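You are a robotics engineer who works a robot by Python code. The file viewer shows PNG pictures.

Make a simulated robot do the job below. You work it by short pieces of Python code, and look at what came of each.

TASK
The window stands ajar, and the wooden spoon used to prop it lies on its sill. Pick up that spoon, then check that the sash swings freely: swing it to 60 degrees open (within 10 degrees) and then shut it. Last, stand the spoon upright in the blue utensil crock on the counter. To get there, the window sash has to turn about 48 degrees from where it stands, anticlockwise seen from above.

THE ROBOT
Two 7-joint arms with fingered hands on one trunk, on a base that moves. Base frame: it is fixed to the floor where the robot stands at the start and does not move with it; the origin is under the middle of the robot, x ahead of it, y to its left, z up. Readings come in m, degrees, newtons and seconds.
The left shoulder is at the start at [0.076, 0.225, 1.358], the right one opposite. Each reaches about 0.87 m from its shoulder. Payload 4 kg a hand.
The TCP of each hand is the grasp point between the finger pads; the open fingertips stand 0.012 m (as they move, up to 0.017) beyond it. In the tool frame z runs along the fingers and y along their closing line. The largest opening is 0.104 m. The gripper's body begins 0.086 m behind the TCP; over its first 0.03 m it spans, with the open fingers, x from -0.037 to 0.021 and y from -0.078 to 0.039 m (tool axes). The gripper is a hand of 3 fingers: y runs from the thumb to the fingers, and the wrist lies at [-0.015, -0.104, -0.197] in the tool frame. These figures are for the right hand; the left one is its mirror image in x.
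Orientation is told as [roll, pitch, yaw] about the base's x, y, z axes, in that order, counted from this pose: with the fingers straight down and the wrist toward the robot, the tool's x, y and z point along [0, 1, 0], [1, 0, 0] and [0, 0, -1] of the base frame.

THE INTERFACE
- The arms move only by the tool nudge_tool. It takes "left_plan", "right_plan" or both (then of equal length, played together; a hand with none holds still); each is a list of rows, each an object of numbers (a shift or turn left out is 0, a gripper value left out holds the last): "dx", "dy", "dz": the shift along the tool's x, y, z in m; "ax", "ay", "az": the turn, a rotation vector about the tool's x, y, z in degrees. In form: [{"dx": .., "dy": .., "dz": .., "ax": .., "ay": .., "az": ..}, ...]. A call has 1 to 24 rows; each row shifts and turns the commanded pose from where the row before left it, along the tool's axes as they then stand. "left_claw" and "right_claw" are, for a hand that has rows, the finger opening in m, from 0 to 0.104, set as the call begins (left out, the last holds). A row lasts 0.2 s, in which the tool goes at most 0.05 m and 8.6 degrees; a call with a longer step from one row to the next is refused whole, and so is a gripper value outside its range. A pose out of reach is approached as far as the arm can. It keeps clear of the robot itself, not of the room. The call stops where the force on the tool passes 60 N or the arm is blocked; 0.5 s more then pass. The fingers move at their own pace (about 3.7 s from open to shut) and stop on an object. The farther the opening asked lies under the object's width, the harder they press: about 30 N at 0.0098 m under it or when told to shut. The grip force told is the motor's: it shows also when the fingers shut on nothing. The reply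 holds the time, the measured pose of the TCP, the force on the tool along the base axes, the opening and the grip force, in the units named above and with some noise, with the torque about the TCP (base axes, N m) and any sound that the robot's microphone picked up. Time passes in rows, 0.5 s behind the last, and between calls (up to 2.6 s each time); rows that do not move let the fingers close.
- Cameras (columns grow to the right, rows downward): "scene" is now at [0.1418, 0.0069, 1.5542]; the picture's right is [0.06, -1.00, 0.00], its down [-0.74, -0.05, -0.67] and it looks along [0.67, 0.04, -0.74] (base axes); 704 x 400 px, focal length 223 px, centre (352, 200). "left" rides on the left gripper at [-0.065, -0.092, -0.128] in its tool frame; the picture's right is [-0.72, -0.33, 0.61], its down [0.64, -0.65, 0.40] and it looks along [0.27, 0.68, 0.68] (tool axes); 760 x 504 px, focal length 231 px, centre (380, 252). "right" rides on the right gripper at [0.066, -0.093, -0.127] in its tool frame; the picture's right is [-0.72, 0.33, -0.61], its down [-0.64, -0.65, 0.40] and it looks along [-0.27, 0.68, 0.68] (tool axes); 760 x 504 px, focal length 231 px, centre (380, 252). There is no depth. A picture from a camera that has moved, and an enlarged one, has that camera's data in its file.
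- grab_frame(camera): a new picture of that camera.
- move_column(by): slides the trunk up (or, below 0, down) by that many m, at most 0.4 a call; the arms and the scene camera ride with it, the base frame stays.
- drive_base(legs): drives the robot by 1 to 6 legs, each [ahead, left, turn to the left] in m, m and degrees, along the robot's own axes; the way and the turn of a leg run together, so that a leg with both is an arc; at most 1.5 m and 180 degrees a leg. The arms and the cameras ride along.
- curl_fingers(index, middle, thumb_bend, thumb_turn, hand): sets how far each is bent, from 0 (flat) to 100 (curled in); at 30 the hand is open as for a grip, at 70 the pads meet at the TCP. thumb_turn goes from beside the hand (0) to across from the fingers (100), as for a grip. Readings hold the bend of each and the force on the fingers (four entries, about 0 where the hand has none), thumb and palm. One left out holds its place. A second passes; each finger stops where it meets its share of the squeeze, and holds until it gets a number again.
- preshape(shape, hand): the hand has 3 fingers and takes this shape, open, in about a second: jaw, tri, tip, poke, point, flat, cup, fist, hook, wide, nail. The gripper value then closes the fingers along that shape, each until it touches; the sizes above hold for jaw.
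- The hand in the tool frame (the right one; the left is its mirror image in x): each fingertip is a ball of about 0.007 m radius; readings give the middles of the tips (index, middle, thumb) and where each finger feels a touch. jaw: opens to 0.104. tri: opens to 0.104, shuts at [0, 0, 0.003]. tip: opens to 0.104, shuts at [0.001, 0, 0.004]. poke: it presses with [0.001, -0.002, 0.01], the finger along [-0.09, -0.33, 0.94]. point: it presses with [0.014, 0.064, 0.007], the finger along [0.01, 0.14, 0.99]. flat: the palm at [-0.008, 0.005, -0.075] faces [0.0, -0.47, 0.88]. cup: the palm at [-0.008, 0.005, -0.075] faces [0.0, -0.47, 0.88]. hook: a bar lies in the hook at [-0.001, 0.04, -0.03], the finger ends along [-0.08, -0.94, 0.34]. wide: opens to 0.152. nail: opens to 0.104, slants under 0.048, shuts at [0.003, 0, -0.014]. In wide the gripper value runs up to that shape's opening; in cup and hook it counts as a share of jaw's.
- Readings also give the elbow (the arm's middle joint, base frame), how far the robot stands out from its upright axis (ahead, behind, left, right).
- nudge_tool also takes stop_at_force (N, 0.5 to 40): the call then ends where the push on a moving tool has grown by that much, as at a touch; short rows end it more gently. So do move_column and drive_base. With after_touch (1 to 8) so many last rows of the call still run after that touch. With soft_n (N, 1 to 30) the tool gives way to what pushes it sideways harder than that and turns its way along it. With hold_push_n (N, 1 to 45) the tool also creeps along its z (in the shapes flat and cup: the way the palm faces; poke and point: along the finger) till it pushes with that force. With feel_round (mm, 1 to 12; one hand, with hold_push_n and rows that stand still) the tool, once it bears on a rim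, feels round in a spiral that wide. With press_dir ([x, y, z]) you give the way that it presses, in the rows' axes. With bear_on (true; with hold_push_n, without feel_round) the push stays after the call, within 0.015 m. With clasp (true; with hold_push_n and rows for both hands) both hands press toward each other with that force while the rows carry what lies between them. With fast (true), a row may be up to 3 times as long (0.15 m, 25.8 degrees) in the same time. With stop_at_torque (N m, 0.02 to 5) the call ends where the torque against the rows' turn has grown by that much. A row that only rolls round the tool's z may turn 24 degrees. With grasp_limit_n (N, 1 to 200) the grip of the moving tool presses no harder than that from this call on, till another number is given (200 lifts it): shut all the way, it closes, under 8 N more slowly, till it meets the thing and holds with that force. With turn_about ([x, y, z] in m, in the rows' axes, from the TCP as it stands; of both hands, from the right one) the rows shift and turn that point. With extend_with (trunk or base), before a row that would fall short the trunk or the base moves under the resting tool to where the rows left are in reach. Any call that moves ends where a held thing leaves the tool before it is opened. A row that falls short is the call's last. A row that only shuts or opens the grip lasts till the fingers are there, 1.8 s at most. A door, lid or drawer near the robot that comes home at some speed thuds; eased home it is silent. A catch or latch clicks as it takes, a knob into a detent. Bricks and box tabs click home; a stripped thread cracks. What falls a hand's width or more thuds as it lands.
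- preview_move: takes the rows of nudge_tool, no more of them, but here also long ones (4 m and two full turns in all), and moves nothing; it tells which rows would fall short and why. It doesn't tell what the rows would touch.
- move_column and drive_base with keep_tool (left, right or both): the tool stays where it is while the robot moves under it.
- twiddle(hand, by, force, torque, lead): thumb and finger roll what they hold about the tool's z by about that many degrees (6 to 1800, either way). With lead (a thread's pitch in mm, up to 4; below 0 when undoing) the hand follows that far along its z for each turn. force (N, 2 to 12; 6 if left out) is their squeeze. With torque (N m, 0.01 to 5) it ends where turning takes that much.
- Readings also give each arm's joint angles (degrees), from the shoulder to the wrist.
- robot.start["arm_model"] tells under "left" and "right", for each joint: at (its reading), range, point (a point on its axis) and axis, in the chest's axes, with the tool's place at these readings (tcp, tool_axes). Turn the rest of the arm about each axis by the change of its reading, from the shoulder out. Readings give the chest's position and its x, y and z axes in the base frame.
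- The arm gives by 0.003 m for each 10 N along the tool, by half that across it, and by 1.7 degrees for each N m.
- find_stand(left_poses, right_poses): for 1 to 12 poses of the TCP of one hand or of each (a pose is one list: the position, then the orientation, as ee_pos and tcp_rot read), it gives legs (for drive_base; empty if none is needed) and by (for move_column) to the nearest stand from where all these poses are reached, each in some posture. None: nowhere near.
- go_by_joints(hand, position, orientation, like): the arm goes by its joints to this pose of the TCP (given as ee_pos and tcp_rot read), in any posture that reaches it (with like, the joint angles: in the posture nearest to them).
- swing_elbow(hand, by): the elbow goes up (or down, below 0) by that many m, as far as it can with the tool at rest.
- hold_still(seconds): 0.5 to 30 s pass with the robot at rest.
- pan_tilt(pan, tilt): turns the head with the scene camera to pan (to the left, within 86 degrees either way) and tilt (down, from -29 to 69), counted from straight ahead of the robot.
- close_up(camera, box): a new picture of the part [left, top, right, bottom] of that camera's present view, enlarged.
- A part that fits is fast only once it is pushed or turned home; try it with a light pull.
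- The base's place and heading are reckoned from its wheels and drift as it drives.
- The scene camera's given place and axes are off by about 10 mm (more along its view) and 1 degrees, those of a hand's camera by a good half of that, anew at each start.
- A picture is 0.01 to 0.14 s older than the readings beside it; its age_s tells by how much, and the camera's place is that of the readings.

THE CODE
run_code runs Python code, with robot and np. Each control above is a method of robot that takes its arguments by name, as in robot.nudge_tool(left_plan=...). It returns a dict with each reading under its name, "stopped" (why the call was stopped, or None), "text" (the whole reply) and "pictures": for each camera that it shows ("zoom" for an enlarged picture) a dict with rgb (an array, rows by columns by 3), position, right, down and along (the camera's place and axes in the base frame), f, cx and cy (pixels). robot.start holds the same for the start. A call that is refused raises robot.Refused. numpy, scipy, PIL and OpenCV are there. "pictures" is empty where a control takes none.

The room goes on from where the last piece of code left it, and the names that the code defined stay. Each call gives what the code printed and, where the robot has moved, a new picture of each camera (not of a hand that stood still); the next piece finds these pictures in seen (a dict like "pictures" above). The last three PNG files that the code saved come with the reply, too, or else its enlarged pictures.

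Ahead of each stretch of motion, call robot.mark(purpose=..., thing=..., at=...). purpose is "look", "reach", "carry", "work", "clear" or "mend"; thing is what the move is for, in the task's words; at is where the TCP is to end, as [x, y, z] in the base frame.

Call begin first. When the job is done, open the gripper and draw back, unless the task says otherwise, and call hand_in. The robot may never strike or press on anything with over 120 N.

Request:
begin()

```text
The code runs in /workdir/runs/start0.
time_s: 0.0
left_ee_pos: [0.2995, 0.225, 1.6141]
left_tcp_rot: [-0.1, 0.0, 0.0]
left_ft_force: [0.2, -0.6, -0.3]
left_moment: [-0.02, 0.01, 0.0]
left_width: 0.1037
left_grasp_force: 0.1
left_shape: jaw
left_bend: [30.0, 30.0, 30.0, 97.0]
left_finger forces: [0.0, 0.0, 0.0, 0.1, 0.1, 0.2]
left_fingertips: [[-0.0058, 0.0581, 0.003], [0.0113, 0.0587, 0.004], [0.0008, -0.0594, 0.002]]
left_joint angles: [17.2, 136.4, 47.0, 96.6, -46.8, 100.3, -138.0]
left_elbow: [0.0444, 0.428, 1.6051]
right_ee_pos: [0.595, -0.0493, 1.6155]
right_tcp_rot: [0.1, 0.0, 0.0]
right_ft_force: [0.8, -0.1, 0.3]
right_moment: [0.0, 0.02, 0.01]
right_width: 0.1036
right_grasp_force: 0.0
right_shape: jaw
right_bend: [30.0, 30.0, 30.0, 97.0]
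right_finger forces: [0.0, 0.1, 0.0, 0.0, 0.1, 0.0]
right_fingertips: [[0.0066, 0.0579, 0.0024], [-0.0117, 0.0587, 0.0035], [-0.0002, -0.0589, 0.0019]]
right_joint angles: [121.0, 34.1, -45.1, 50.7, 67.9, -110.5, 38.2]
right_elbow: [0.3455, -0.2309, 1.5788]
trunk travel left (down, up): [-0.772, 0.168]
robot x, y, heading: [0.0022, 0.0003, -0.2]
stands out: [0.671, 0.327, 0.512, 0.316]
chest position: [0.0021, 0.0008, 1.3569]
chest axes: [[1.0, 0.0, -0.0019], [0.0, 1.0, -0.001], [0.0019, 0.001, 1.0]]
head pan, tilt: [3.5, 48.0]
at 0 s; pictures: scene, right, left
```

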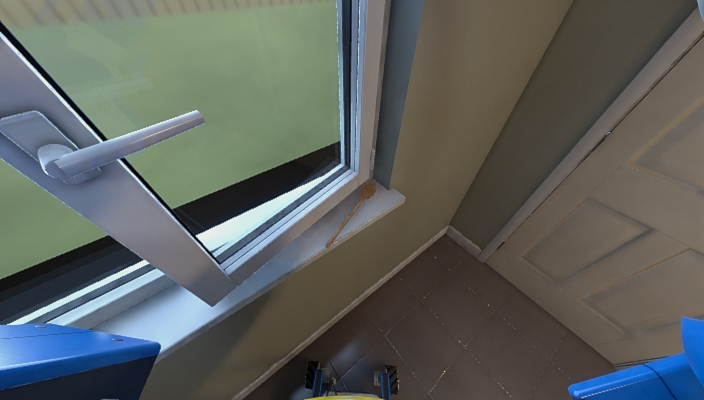

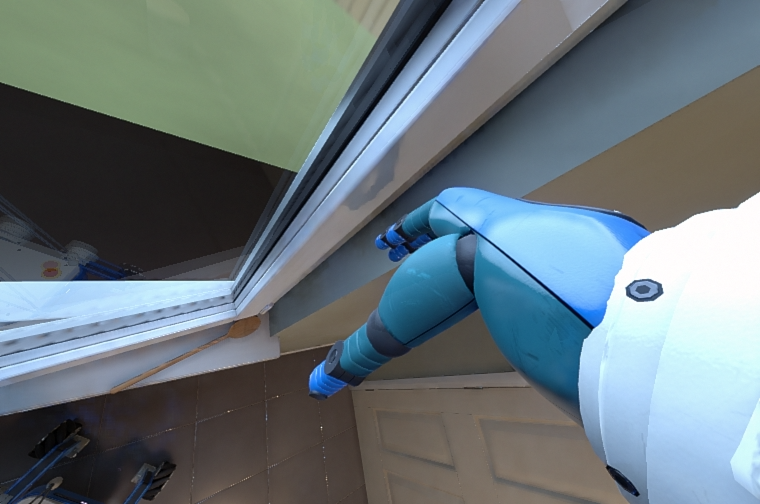

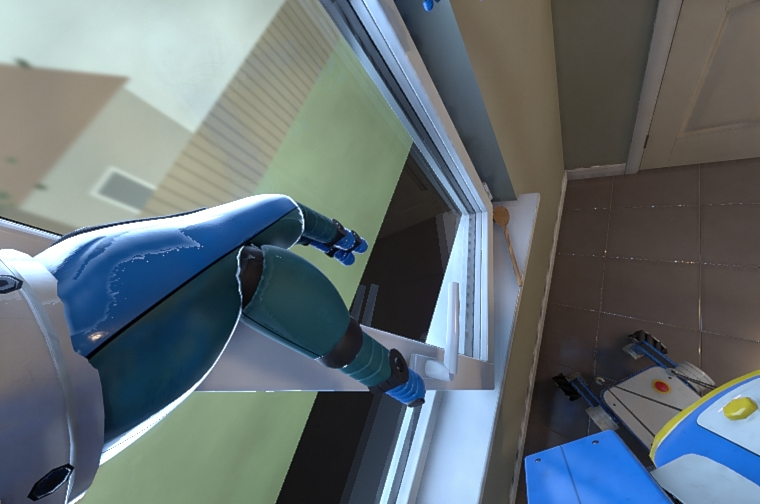

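```python
import json, os
from PIL import Image
print(robot.start.keys())
for k,v in robot.start.items():
    if k not in ('pictures','text'): print(k, v)
for c,p in robot.start['pictures'].items():
    print(c, {k:(v if k!='rgb' else v.shape) for k,v in p.items()})
print(os.getcwd(), os.listdir('.'))
P0 = robot.start['pictures']
Image.fromarray(P0['scene']['rgb']).resize((1408,800),Image.LANCZOS).save('s0.png')
```

```text
dict_keys(['stopped', 'text', 'time_s', 'left_ee_pos', 'left_tcp_rot', 'left_ft_force', 'left_moment', 'left_width', 'left_grasp_force', 'left_shape', 'left_bend', 'left_finger forces', 'left_fingertips', 'left_joint angles', 'left_elbow', 'right_ee_pos', 'right_tcp_rot', 'right_ft_force', 'right_moment', 'right_width', 'right_grasp_force', 'right_shape', 'right_bend', 'right_finger forces', 'right_fingertips', 'right_joint angles', 'right_elbow', 'trunk travel left (down, up)', 'robot x, y, heading', 'stands out', 'chest position', 'chest axes', 'head pan, tilt', 'pictures', 'arm_model'])
stopped None
time_s 0.0
left_ee_pos [0.2995, 0.225, 1.6141]
left_tcp_rot [-0.1, 0.0, 0.0]
left_ft_force [0.2, -0.6, -0.3]
left_moment [-0.02, 0.01, 0.0]
left_width 0.1037
left_grasp_force 0.1
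left_shape jaw
left_bend [30.0, 30.0, 30.0, 97.0]
left_finger forces [0.0, 0.0, 0.0, 0.1, 0.1, 0.2]
left_fingertips [[-0.0058, 0.0581, 0.003], [0.0113, 0.0587, 0.004], [0.0008, -0.0594, 0.002]]
left_joint angles [17.2, 136.4, 47.0, 96.6, -46.8, 100.3, -138.0]
left_elbow [0.0444, 0.428, 1.6051]
right_ee_pos [0.595, -0.0493, 1.6155]
right_tcp_rot [0.1, 0.0, 0.0]
right_ft_force [0.8, -0.1, 0.3]
right_moment [0.0, 0.02, 0.01]
right_width 0.1036
right_grasp_force 0.0
right_shape jaw
right_bend [30.0, 30.0, 30.0, 97.0]
right_finger forces [0.0, 0.1, 0.0, 0.0, 0.1, 0.0]
right_fingertips [[0.0066, 0.0579, 0.0024], [-0.0117, 0.0587, 0.0035], [-0.0002, -0.0589, 0.0019]]
right_joint angles [121.0, 34.1, -45.1, 50.7, 67.9, -110.5, 38.2]
right_elbow [0.3455, -0.2309, 1.5788]
trunk travel left (down, up) [-0.772, 0.168]
robot x, y, heading [0.0022, 0.0003, -0.2]
stands out [0.671, 0.327, 0.512, 0.316]
chest position [0.0021, 0.0008, 1.3569]
chest axes [[1.0, 0.0, -0.0019], [0.0, 1.0, -0.001], [0.0019, 0.001, 1.0]]
head pan, tilt [3.5, 48.0]
arm_model {'left': {'at': [17.24, 136.42, 47.02, 96.65, -46.77, 100.34, -137.99], 'range': [[-66.0, 170.0], [-23.0, 147.0], [-147.0, 147.0], [2.0, 144.0], [-164.0, 164.0], [-115.0, 115.0], [-172.0, 172.0]], 'point': [[0.0674, 0.1536, 0.0012], [0.0735, 0.2234, 0.0021], [0.0595, 0.2901, 0.0697], [0.0406, 0.4284, 0.2475], [0.0865, 0.3796, 0.3306], [0.1897, 0.2364, 0.4577], [0.2229, 0.2364, 0.4139]], 'axis': [[0.0006, -0.955, -0.2965], [0.9546, -0.0878, 0.2848], [0.146, -0.6952, -0.7039], [0.8755, 0.4221, -0.2352], [-0.4744, 0.6584, -0.5843], [0.5328, 0.7431, 0.4048], [-0.6042, -0.0008, 0.7968]], 'slides': [False, False, False, False, False, False, False], 'tcp': [0.2947, 0.2214, 0.2608], 'tool_axes': [[-0.0006, 1.0, 0.0005], [1.0, 0.0006, 0.003], [0.003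, 0.0005, -1.0]]}, 'right': {'at': [120.97, 34.1, -45.1, 50.66, 67.89, -110.54, 38.24], 'range': [[-66.0, 170.0], [-23.0, 147.0], [-147.0, 147.0], [2.0, 144.0], [-164.0, 164.0], [-115.0, 115.0], [-172.0, 172.0]], 'point': [[0.0674, -0.1564, 0.0008], [0.0851, -0.2171, 0.0307], [0.1637, -0.2299, 0.0843], [0.3416, -0.2339, 0.2236], [0.4025, -0.1941, 0.3016], [0.484, -0.0681, 0.4593], [0.5172, -0.0681, 0.4155]], 'axis': [[-0.0006, -0.9556, 0.2946], [0.5162, -0.2526, -0.8184], [0.8193, -0.1329, 0.5578], [-0.5419, -0.4976, 0.6774], [0.3743, 0.5788, 0.7245], [0.4932, -0.7859, 0.3729], [0.604, 0.0008, -0.797]], 'slides': [False, False, False, False, False, False, False], 'tcp': [0.589, -0.0528, 0.2623], 'tool_axes': [[0.0002, 1.0, 0.0012], [1.0, -0.0002, 0.0027], [0.0027, 0.0012, -1.0]]}}
scene {'position': array([0.1418, 0.0069, 1.5542]), 'right': array([ 6.030e-02, -9.982e-01,  9.000e-04]), 'down': array([-0.743 , -0.0455, -0.6677]), 'along': array([ 0.6665,  0.0396, -0.7444]), 'f': 222.8, 'cx': 352.0, 'cy': 200.0, 'age_s': 0.015, 'rgb': (400, 704, 3)}
right {'position': array([0.5013, 0.0171, 1.7428]), 'right': array([ 0.3263, -0.7191,  0.6136]), 'down': array([-0.6543, -0.6403, -0.4024]), 'along': array([ 0.6822, -0.2701, -0.6794]), 'f': 231.1, 'cx': 380.0, 'cy': 252.0, 'age_s': 0.014, 'rgb': (504, 760, 3)}
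left {'position': array([0.2093, 0.1607, 1.7428]), 'right': array([-0.3267, -0.7207, -0.6114]), 'down': array([-0.653 ,  0.6398, -0.4053]), 'along': array([ 0.6833,  0.2669, -0.6796]), 'f': 231.1, 'cx': 380.0, 'cy': 252.0, 'age_s': 0.045, 'rgb': (504, 760, 3)}
/workdir/runs/start0 ['now.json', '.link', '.new', '.mark', '.shown', 'printed.txt', 'pics']
at 0 s; pictures: s0.png
```

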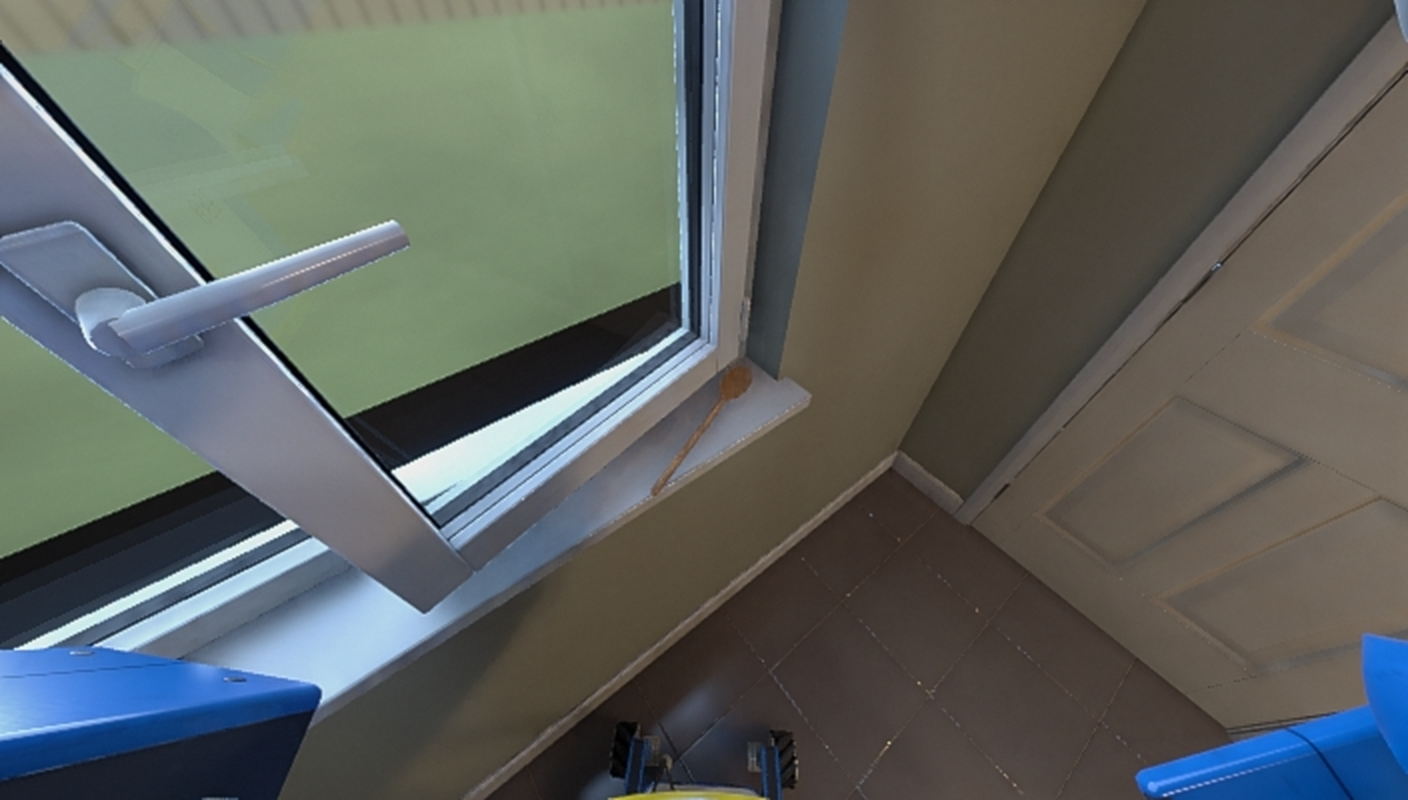

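```python
import cv2
def save(p,name,scale=1):
    im=Image.fromarray(p['rgb'])
    if scale!=1: im=im.resize((int(im.width*scale),int(im.height*scale)),Image.LANCZOS)
    im.save(name)
def zoom(cam,box):
    r=robot.close_up(camera=cam,box=box)
    p=r['pictures']['zoom']
    return p
def ray(p,u,v):
    d=np.array(p['along'])+np.array(p['right'])*(u-p['cx'])/p['f']+np.array(p['down'])*(v-p['cy'])/p['f']
    return np.array(p['position']), d/np.linalg.norm(d)
def proj(p,X):
    d=np.array(X)-np.array(p['position'])
    z=d@p['along']
    return np.array([p['cx']+p['f']*(d@p['right'])/z, p['cy']+p['f']*(d@p['down'])/z])
def tri(*obs):
    A=np.zeros((3,3));b=np.zeros(3)
    rs=[ray(*o) for o in obs]
    for o,d in rs:
        M=np.eye(3)-np.outer(d,d);A+=M;b+=M@o
    X=np.linalg.solve(A,b)
    return X,[round(float(np.linalg.norm(np.cross(X-o,d))),4) for o,d in rs]
def onz(p,u,v,z):
    o,d=ray(p,u,v); return o+d*(z-o[2])/d[2]
def info(p): return {k:(v if k!='rgb' else v.shape) for k,v in p.items()}
Zs=zoom('scene',[310,165,420,260]); print(info(Zs)); save(Zs,'zs.png')
Zr=zoom('right',[95,285,295,415]); print(info(Zr)); save(Zr,'zr.png')
Zl=zoom('left',[450,180,570,300]); print(info(Zl)); save(Zl,'zl.png')
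```

```text
{'position': array([0.1418, 0.0069, 1.5542]), 'right': array([ 6.030e-02, -9.982e-01,  9.000e-04]), 'down': array([-0.743 , -0.0455, -0.6677]), 'along': array([ 0.6665,  0.0396, -0.7444]), 'f': 938.1, 'cx': 297.3, 'cy': 147.4, 'age_s': 0.015, 'rgb': (400, 704, 3)}
{'position': array([0.5013, 0.0171, 1.7428]), 'right': array([ 0.3263, -0.7191,  0.6136]), 'down': array([-0.6543, -0.6403, -0.4024]), 'along': array([ 0.6822, -0.2701, -0.6794]), 'f': 878.0, 'cx': 1083.0, 'cy': -120.4, 'age_s': 0.014, 'rgb': (504, 760, 3)}
{'position': array([0.2093, 0.1607, 1.7428]), 'right': array([-0.3267, -0.7207, -0.6114]), 'down': array([-0.653 ,  0.6398, -0.4053]), 'along': array([ 0.6833,  0.2669, -0.6796]), 'f': 970.5, 'cx': -166.0, 'cy': 302.4, 'age_s': 0.045, 'rgb': (504, 760, 3)}
at 0 s; pictures: zs.png, zr.png, zl.png
```

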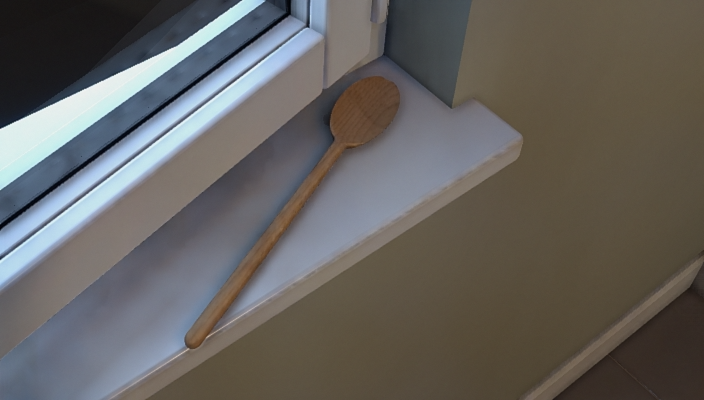

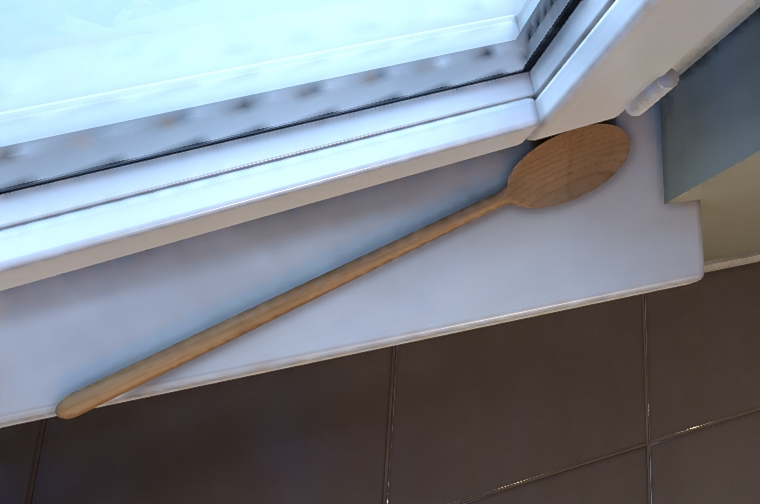

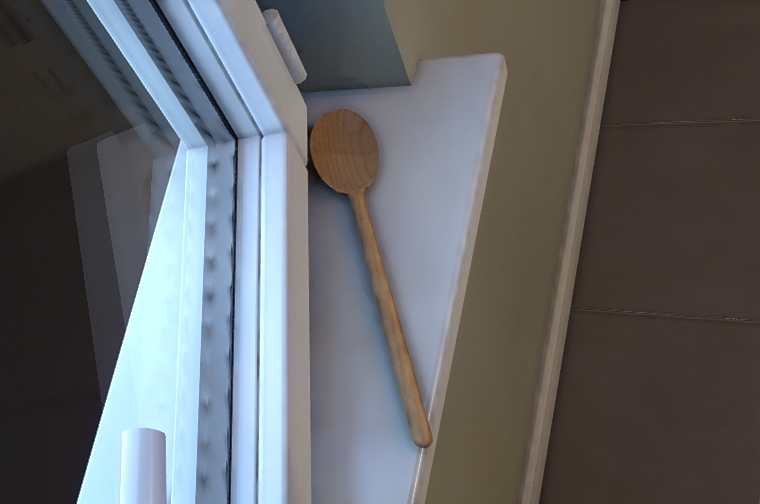

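```python
np.set_printoptions(precision=4,suppress=True)
print('handle end',tri((Zs,193,342),(Zr,65,409),(Zl,423,440)))
print('neck',tri((Zs,340,145),(Zr,509,196),(Zl,357,194)))
print('bowl tip',tri((Zs,385,78),(Zr,628,136),(Zl,337,109)))
print('sill corner',tri((Zs,522,137),(Zr,703,277),(Zl,503,54)))
print('sill wall corner',tri((Zs,452,108),(Zr,665,203),(Zl,411,85)))
print('sill ear',tri((Zs,474,99),(Zr,699,201),(Zl,418,60)))
print('sash inner corner',tri((Zs,324,38),(Zr,540,123),(Zl,287,133)))
print('sash joint bottom',tri((Zs,325,89),(Zr,527,140),(Zl,308,166)))
print('hinge bottom',tri((Zs,378,21),(Zr,633,110),(Zl,300,79)))
Hs=zoom('scene',[0,90,240,320]); save(Hs,'hs.png',1.5)
Hl=zoom('left',[390,260,530,420]); save(Hl,'hl.png',1.5)
print(info(Hs),info(Hl))
```

```text
handle end (array([0.4649, 0.1005, 0.9972]), [0.0056, 0.0055, 0.0104])
neck (array([0.6481, 0.0044, 0.9986]), [0.0036, 0.0079, 0.0112])
bowl tip (array([ 0.7183, -0.0327,  1.0072]), [0.0029, 0.0074, 0.0093])
sill corner (array([ 0.6689, -0.142 ,  0.9954]), [0.0041, 0.0078, 0.0116])
sill wall corner (array([ 0.6975, -0.0863,  0.9963]), [0.0044, 0.008, 0.0122])
sill ear (array([ 0.7126, -0.1062,  0.9939]), [0.0047, 0.009, 0.0133])
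sash inner corner (array([0.6737, 0.0208, 1.0875]), [0.0032, 0.0072, 0.0102])
sash joint bottom (array([0.6744, 0.0191, 1.0339]), [0.0037, 0.0069, 0.0103])
hinge bottom (array([ 0.717 , -0.02  ,  1.0701]), [0.004, 0.0078, 0.0115])
{'position': array([0.1418, 0.0069, 1.5542]), 'right': array([ 0.0603, -0.9982,  0.0009]), 'down': array([-0.743 , -0.0455, -0.6677]), 'along': array([ 0.6665,  0.0396, -0.7444]), 'f': 387.5, 'cx': 612.2, 'cy': 191.3, 'age_s': 0.015, 'rgb': (400, 704, 3)} {'position': array([0.2093, 0.1607, 1.7428]), 'right': array([-0.3267, -0.7207, -0.6114]), 'down': array([-0.653 ,  0.6398, -0.4053]), 'along': array([ 0.6833,  0.2669, -0.6796]), 'f': 727.8, 'cx': 128.0, 'cy': -25.2, 'age_s': 0.045, 'rgb': (504, 760, 3)}
at 0 s; pictures: hs.png, hl.png
```

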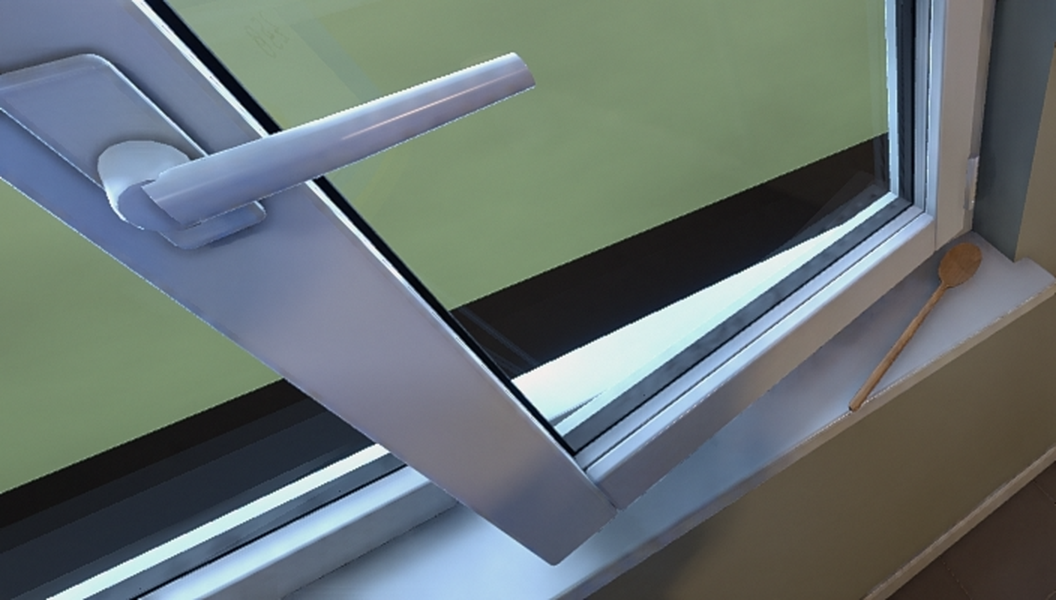

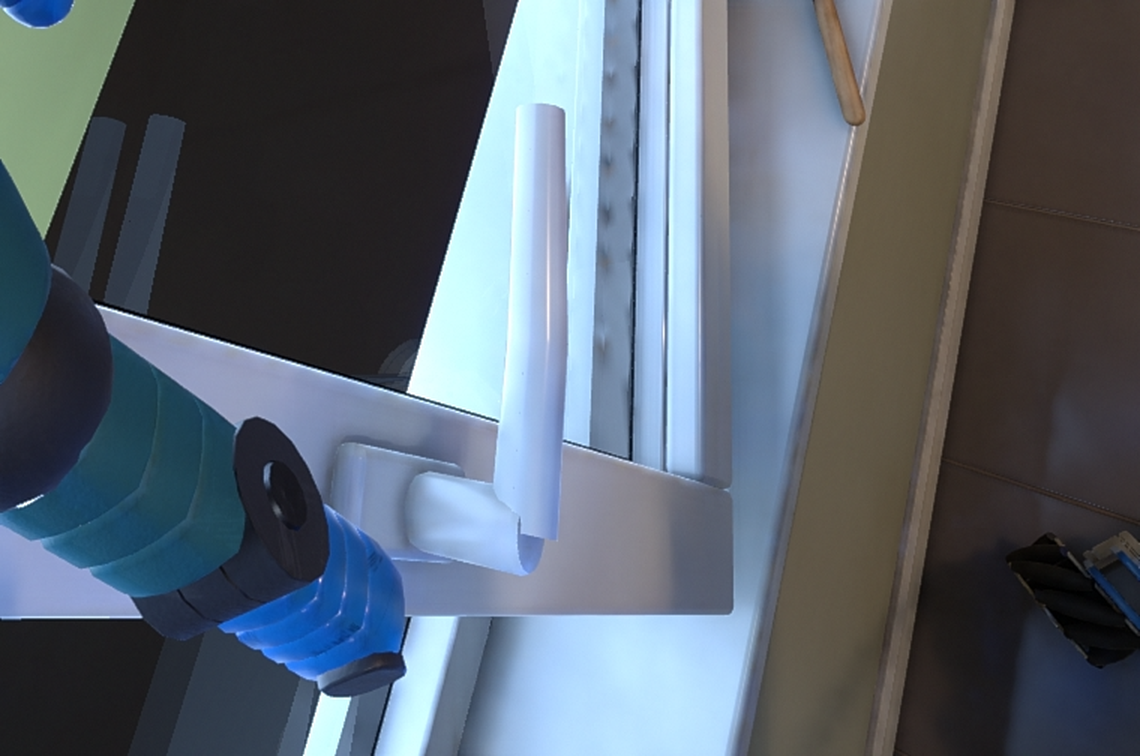

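```python
robot.mark(purpose="look", thing="blue utensil crock", at=[0.2995,0.225,1.6141])
r=robot.pan_tilt(pan=86,tilt=35)
print(r['text'])
PL=r['pictures']['scene']; print(info(PL)); save(PL,'pl.png',2)
```

```text
time_s: 2.0
left_ee_pos: [0.2995, 0.2251, 1.614]
left_tcp_rot: [-0.1, 0.1, 0.0]
left_ft_force: [0.5, -0.8, -0.4]
left_moment: [0.01, 0.0, 0.01]
left_width: 0.1037
left_grasp_force: 0.1
left_shape: jaw
left_bend: [30.0, 30.0, 30.0, 97.0]
left_finger forces: [0.0, 0.0, 0.0, 0.0, 0.1, 0.1]
left_fingertips: [[-0.0058, 0.0581, 0.003], [0.0113, 0.0587, 0.004], [0.0008, -0.0594, 0.002]]
left_joint angles: [17.2, 136.4, 47.0, 96.6, -46.7, 100.4, -138.0]
left_elbow: [0.0444, 0.428, 1.6051]
right_ee_pos: [0.595, -0.0497, 1.6151]
right_tcp_rot: [0.0, 0.0, 0.0]
right_ft_force: [0.4, 0.0, 0.4]
right_moment: [0.02, -0.01, 0.0]
right_width: 0.1036
right_grasp_force: 0.0
right_shape: jaw
right_bend: [30.0, 30.0, 30.0, 97.0]
right_finger forces: [0.0, 0.0, 0.1, 0.1, 0.0, 0.0]
right_fingertips: [[0.0066, 0.0579, 0.0024], [-0.0117, 0.0587, 0.0035], [-0.0002, -0.0589, 0.0019]]
right_joint angles: [120.9, 34.2, -45.1, 50.7, 67.9, -110.6, 38.2]
right_elbow: [0.3436, -0.2346, 1.5784]
trunk travel left (down, up): [-0.772, 0.168]
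robot x, y, heading: [0.0022, 0.0003, -0.2]
stands out: [0.671, 0.327, 0.512, 0.316]
chest position: [0.0021, 0.0008, 1.3569]
chest axes: [[1.0, 0.0, -0.0019], [0.0, 1.0, -0.0011], [0.0019, 0.0011, 1.0]]
head pan, tilt: [85.9, 35.0]
Traceback (most recent call last):
  File "code4", line 5, in <module>
    PL=r['pictures']['scene']; print(info(PL)); save(PL,'pl.png',2)
       ~~~~~~~~~~~~~^^^^^^^^^
KeyError: 'scene'
at 2 s; pictures: scene
```

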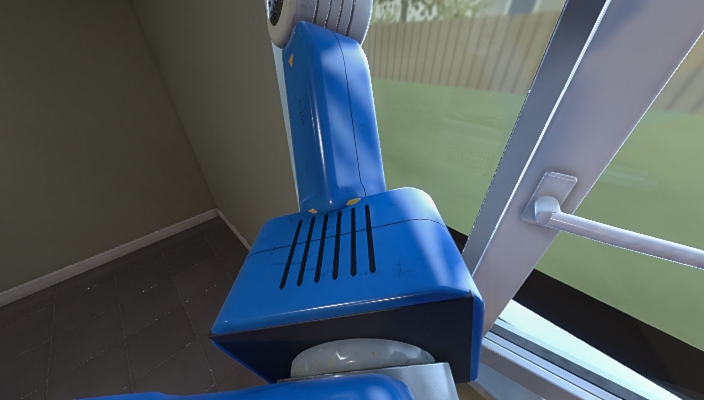

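```python
PL=seen['scene']; print(info(PL))
def grab(cam):
    r=robot.grab_frame(camera=cam); return r['pictures'][cam]
HL=zoom('scene',[464,140,704,300]); save(HL,'hl2.png',1.5); print(info(HL))
HL2=zoom('scene',[440,240,704,400]); save(HL2,'hl3.png',1.5); print(info(HL2))
r=robot.pan_tilt(pan=-86,tilt=30)
PR=grab('scene'); print(info(PR)); save(PR,'pr.png',2)
```

```text
{'position': array([0.0602, 0.1018, 1.5758]), 'right': array([ 0.9974, -0.0719, -0.0018]), 'down': array([-0.0428, -0.5733, -0.8183]), 'along': array([ 0.0578,  0.8162, -0.5749]), 'f': 222.8, 'cx': 352.0, 'cy': 200.0, 'age_s': 0.016, 'rgb': (400, 704, 3)}
{'position': array([0.0602, 0.1018, 1.5758]), 'right': array([ 0.9974, -0.0719, -0.0018]), 'down': array([-0.0428, -0.5733, -0.8183]), 'along': array([ 0.0578,  0.8162, -0.5749]), 'f': 557.0, 'cx': -176.0, 'cy': 150.0, 'age_s': 0.016, 'rgb': (400, 704, 3)}
{'position': array([0.0602, 0.1018, 1.5758]), 'right': array([ 0.9974, -0.0719, -0.0018]), 'down': array([-0.0428, -0.5733, -0.8183]), 'along': array([ 0.0578,  0.8162, -0.5749]), 'f': 557.0, 'cx': -176.0, 'cy': -100.0, 'age_s': 0.016, 'rgb': (400, 704, 3)}
{'position': array([ 0.0604, -0.1017,  1.5849]), 'right': array([-0.9974, -0.0718,  0.0019]), 'down': array([-0.0375,  0.4982, -0.8663]), 'along': array([ 0.0612, -0.8641, -0.4996]), 'f': 222.8, 'cx': 352.0, 'cy': 200.0, 'age_s': 0.028, 'rgb': (400, 704, 3)}
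at 5 s; pictures: scene, hl2.png, hl3.png, pr.png
```

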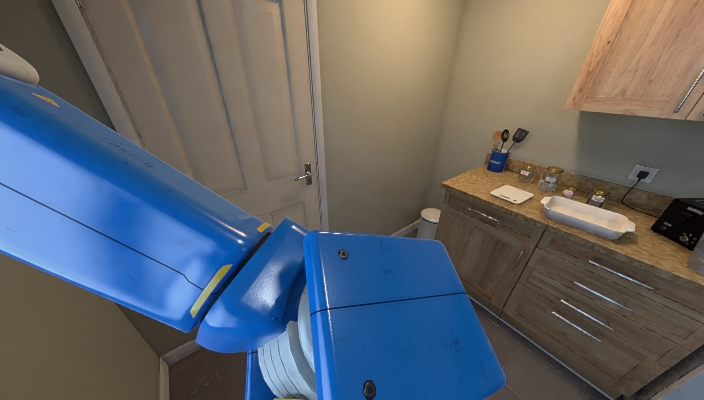

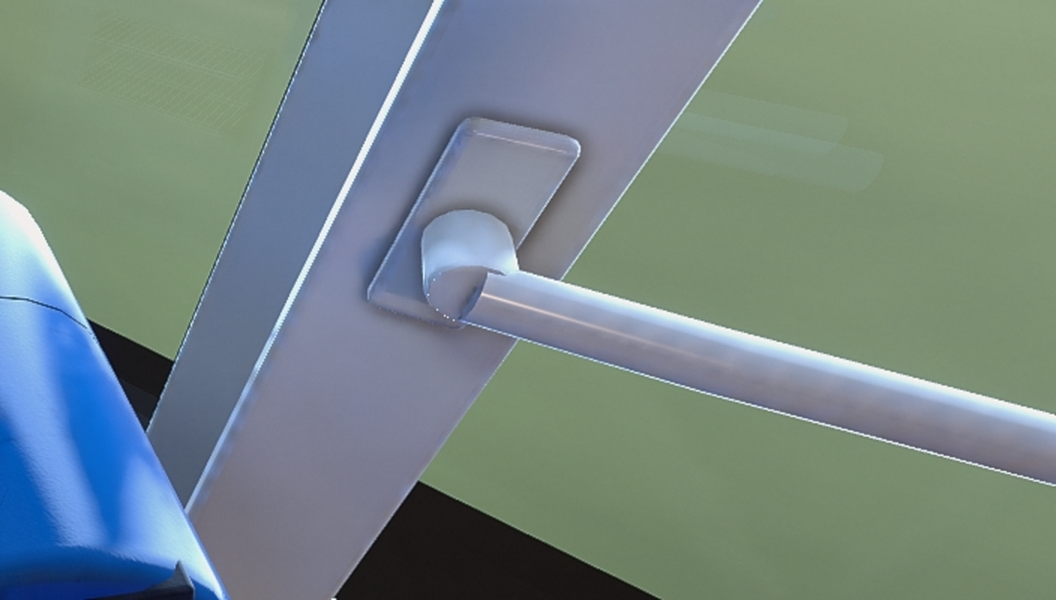

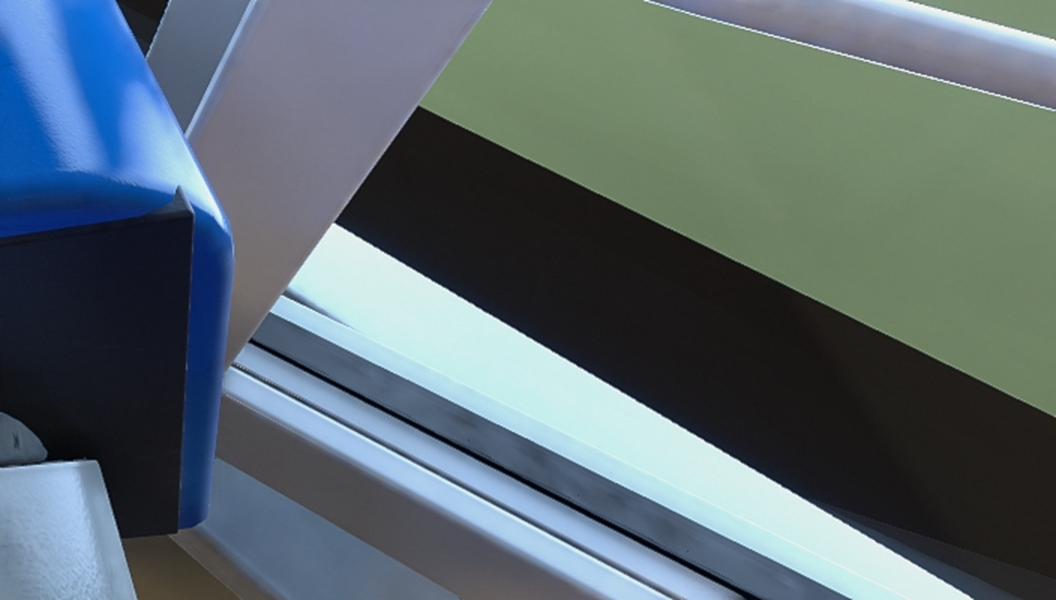

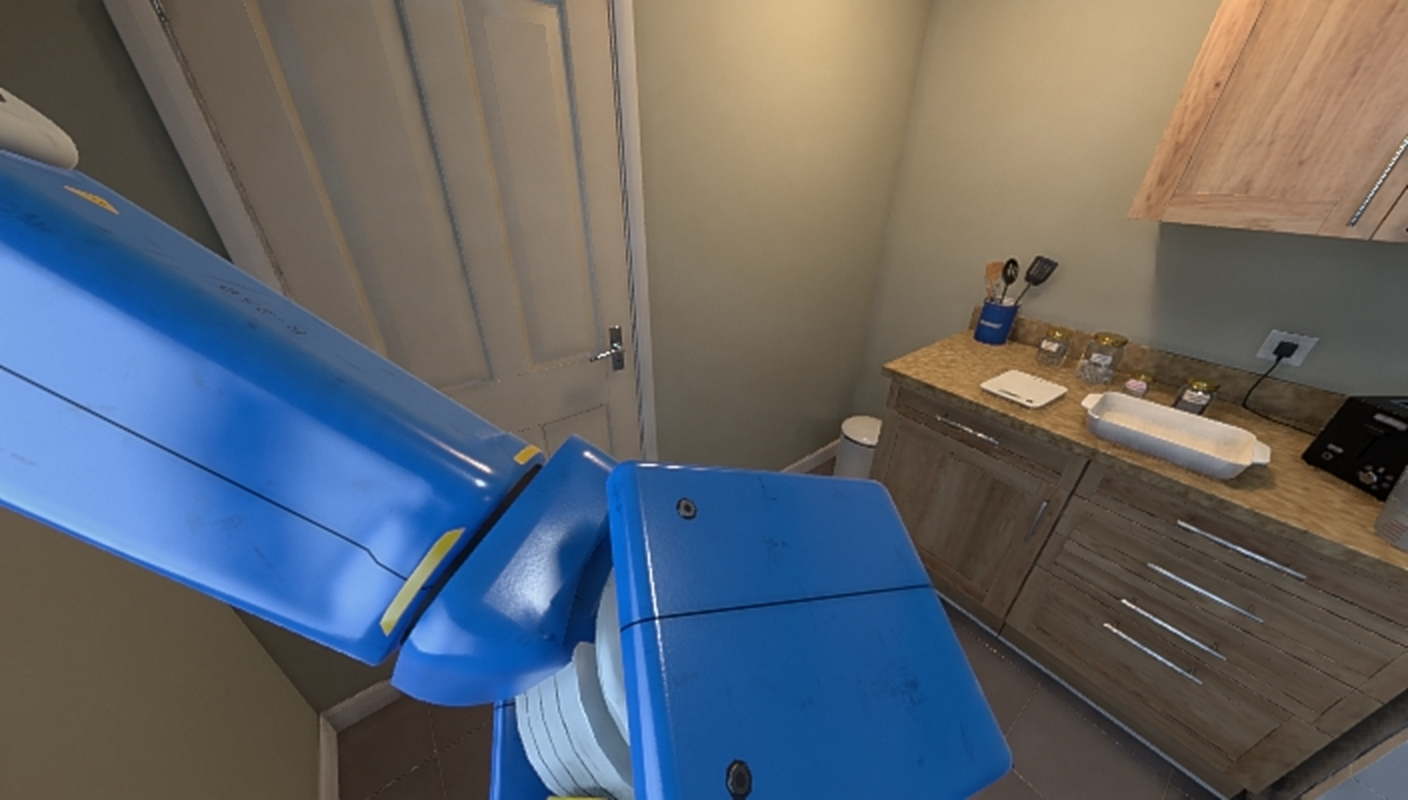

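```python
CZ=zoom('scene',[455,115,555,185]); save(CZ,'cz.png',1.5)
CZ2=zoom('scene',[400,90,704,400]); save(CZ2,'cz2.png',1.8)
print('counter corner',onz(PR,441,184,0.9),'front', onz(PR,703,284,0.9),'back corner',onz(PR,485,166,0.9))
print('crock',onz(PR,496,169,0.9))
print('floor pts', onz(PR,168,366,0), onz(PR,419,227,0), onz(PR,470,299,0),onz(PR,610,399,0))
print('floor left corner',onz(PL,219,216,0), onz(PL,0,306,0), onz(PL,247,251,0))
S0=P0['scene']
print('floor corner',onz(S0,446,234,0),onz(S0,240,399,0),onz(S0,484,262,0),onz(S0,614,367,0))
print('wheels',onz(S0,312,362,0.06),onz(S0,393,366,0.06))
```

```text
counter corner [-0.4643 -1.5582  0.9   ] front [-1.2077 -0.7584  0.9   ] back corner [-0.9278 -1.9398  0.9   ]
crock [-0.9877 -1.8778  0.9   ]
floor pts [ 1.2449 -0.7011  0.    ] [-0.578  -2.2673  0.    ] [-0.8073 -1.3229 -0.    ] [-1.3451 -0.7279  0.    ]
floor left corner [-1.2866  2.1393  0.    ] [-2.4613  1.1788  0.    ] [-0.8133  1.5896  0.    ]
floor corner [ 1.2048 -0.7069  0.    ] [0.11   0.5872 0.    ] [ 0.9701 -0.9367  0.    ] [ 0.3673 -1.453  -0.    ]
wheels [0.282  0.2325 0.06  ] [ 0.291  -0.2073  0.06  ]
at 5 s; pictures: cz.png, cz2.png
```

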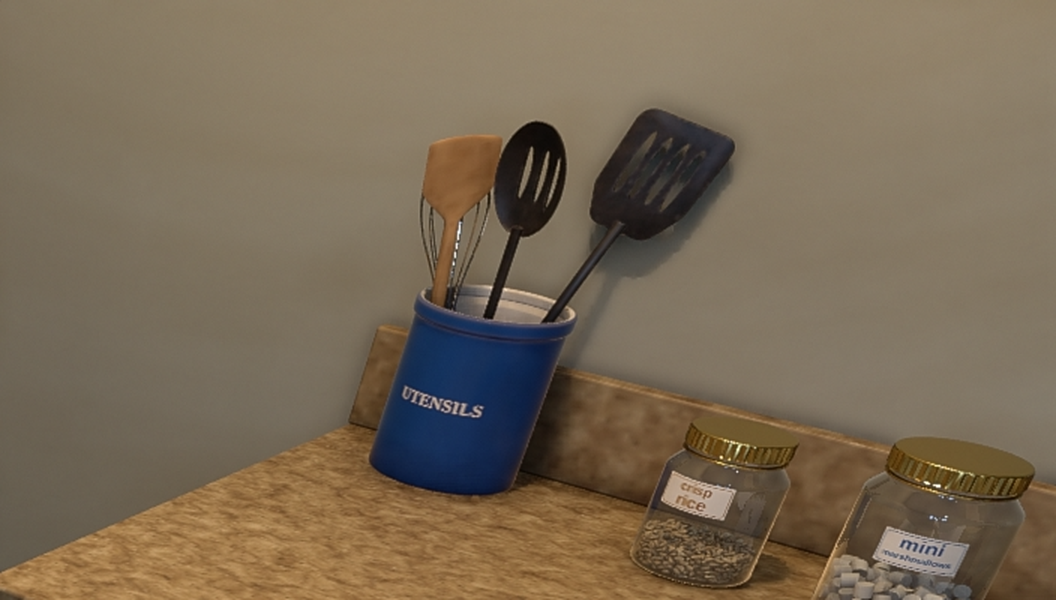

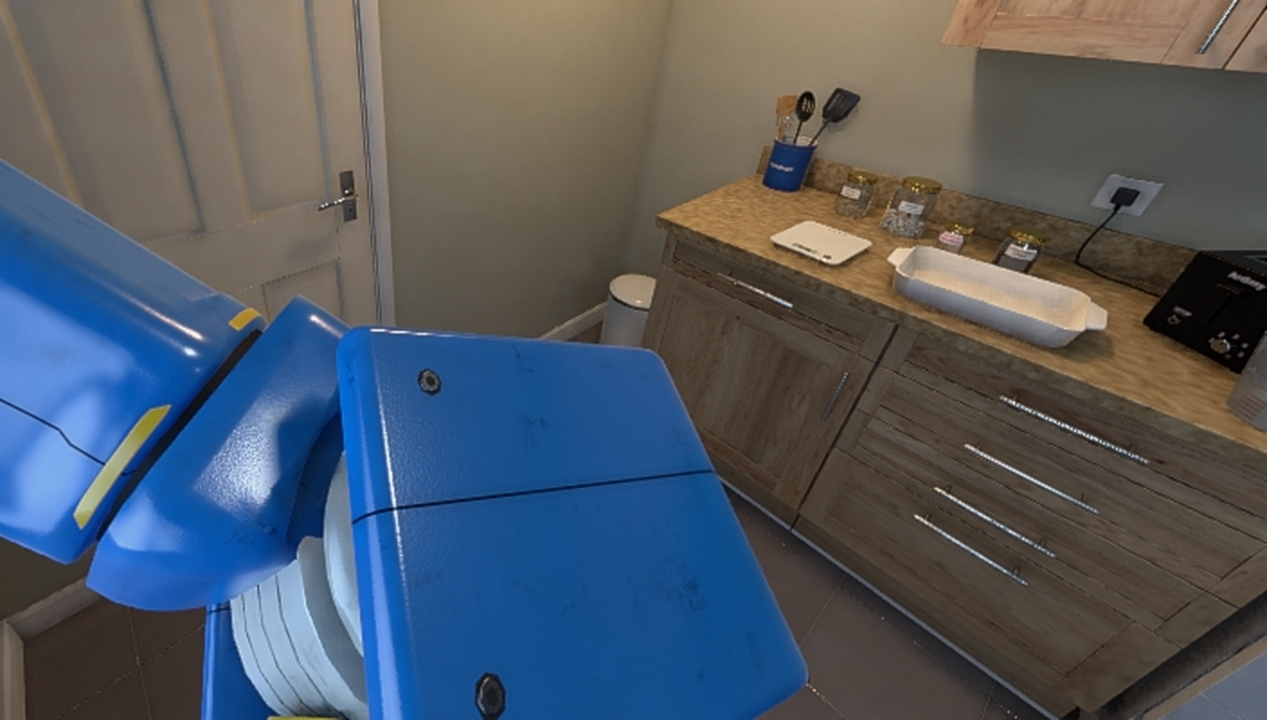

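```python
robot.mark(purpose="look", thing="wooden spoon", at=[0.595,-0.0493,1.6155])
r=robot.pan_tilt(pan=8,tilt=50)
R1=r
S1=grab('scene'); L1=grab('left'); Rr1=grab('right')
# crock size
o=np.array(CZ['position'])
b=onz(CZ,443/1.5,468/1.5,0.9); print('crock base centre',b)
o,d=ray(CZ,496/1.5,303/1.5); k=np.linalg.norm((b-o)[:2])/np.linalg.norm(d[:2]); print('rim centre',o+k*d)
o,d1=ray(CZ,416/1.5,294/1.5);o,d2=ray(CZ,577/1.5,314/1.5); print('dia',np.linalg.norm(d1-d2)*k)
def mosaic(cam,box,z):
    # enlarged picture of a box at zoom z, stitched from close-ups
    base=grab(cam); H,W=base['rgb'].shape[:2]
    w,h=W/z,H/z
    l,t,rr,bb=box
    nx=int(np.ceil((rr-l)/w-1e-6)); ny=int(np.ceil((bb-t)/h-1e-6))
    out=np.zeros((int((bb-t)*z),int((rr-l)*z),3),np.uint8)
    P=dict(base); P['f']=base['f']*z; P['cx']=(base['cx']-l)*z; P['cy']=(base['cy']-t)*z
    for i in range(nx):
        for j in range(ny):
            x0=min(l+i*w,W-w); y0=min(t+j*h,H-h)
            q=zoom(cam,[x0,y0,x0+w,y0+h])
            s=P['f']/q['f']
            M=np.array([[s,0,P['cx']-s*q['cx']],[0,s,P['cy']-s*q['cy']]])
            im=cv2.warpAffine(q['rgb'],M,(out.shape[1],out.shape[0]),borderMode=cv2.BORDER_REPLICATE)
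            m=cv2.warpAffine(np.ones((H,W),np.uint8),M,(out.shape[1],out.shape[0]),flags=cv2.INTER_NEAREST)
            out[m>0]=im[m>0]
    P['rgb']=out
    return P
MS1=mosaic('scene',[0,0,704,400],2); save(MS1,'ms1.png')
MR1=mosaic('right',[0,168,506,504],3); save(MR1,'mr1.png')
ML1=mosaic('left',[300,0,760,504],2.5); save(ML1,'ml1.png')
```

```text
crock base centre [-0.9741 -1.8639  0.9   ]
rim centre [-0.9716 -1.8654  1.0587]
dia 0.12497496042459134
at 7 s; pictures: scene, ms1.png, mr1.png, ml1.png
```

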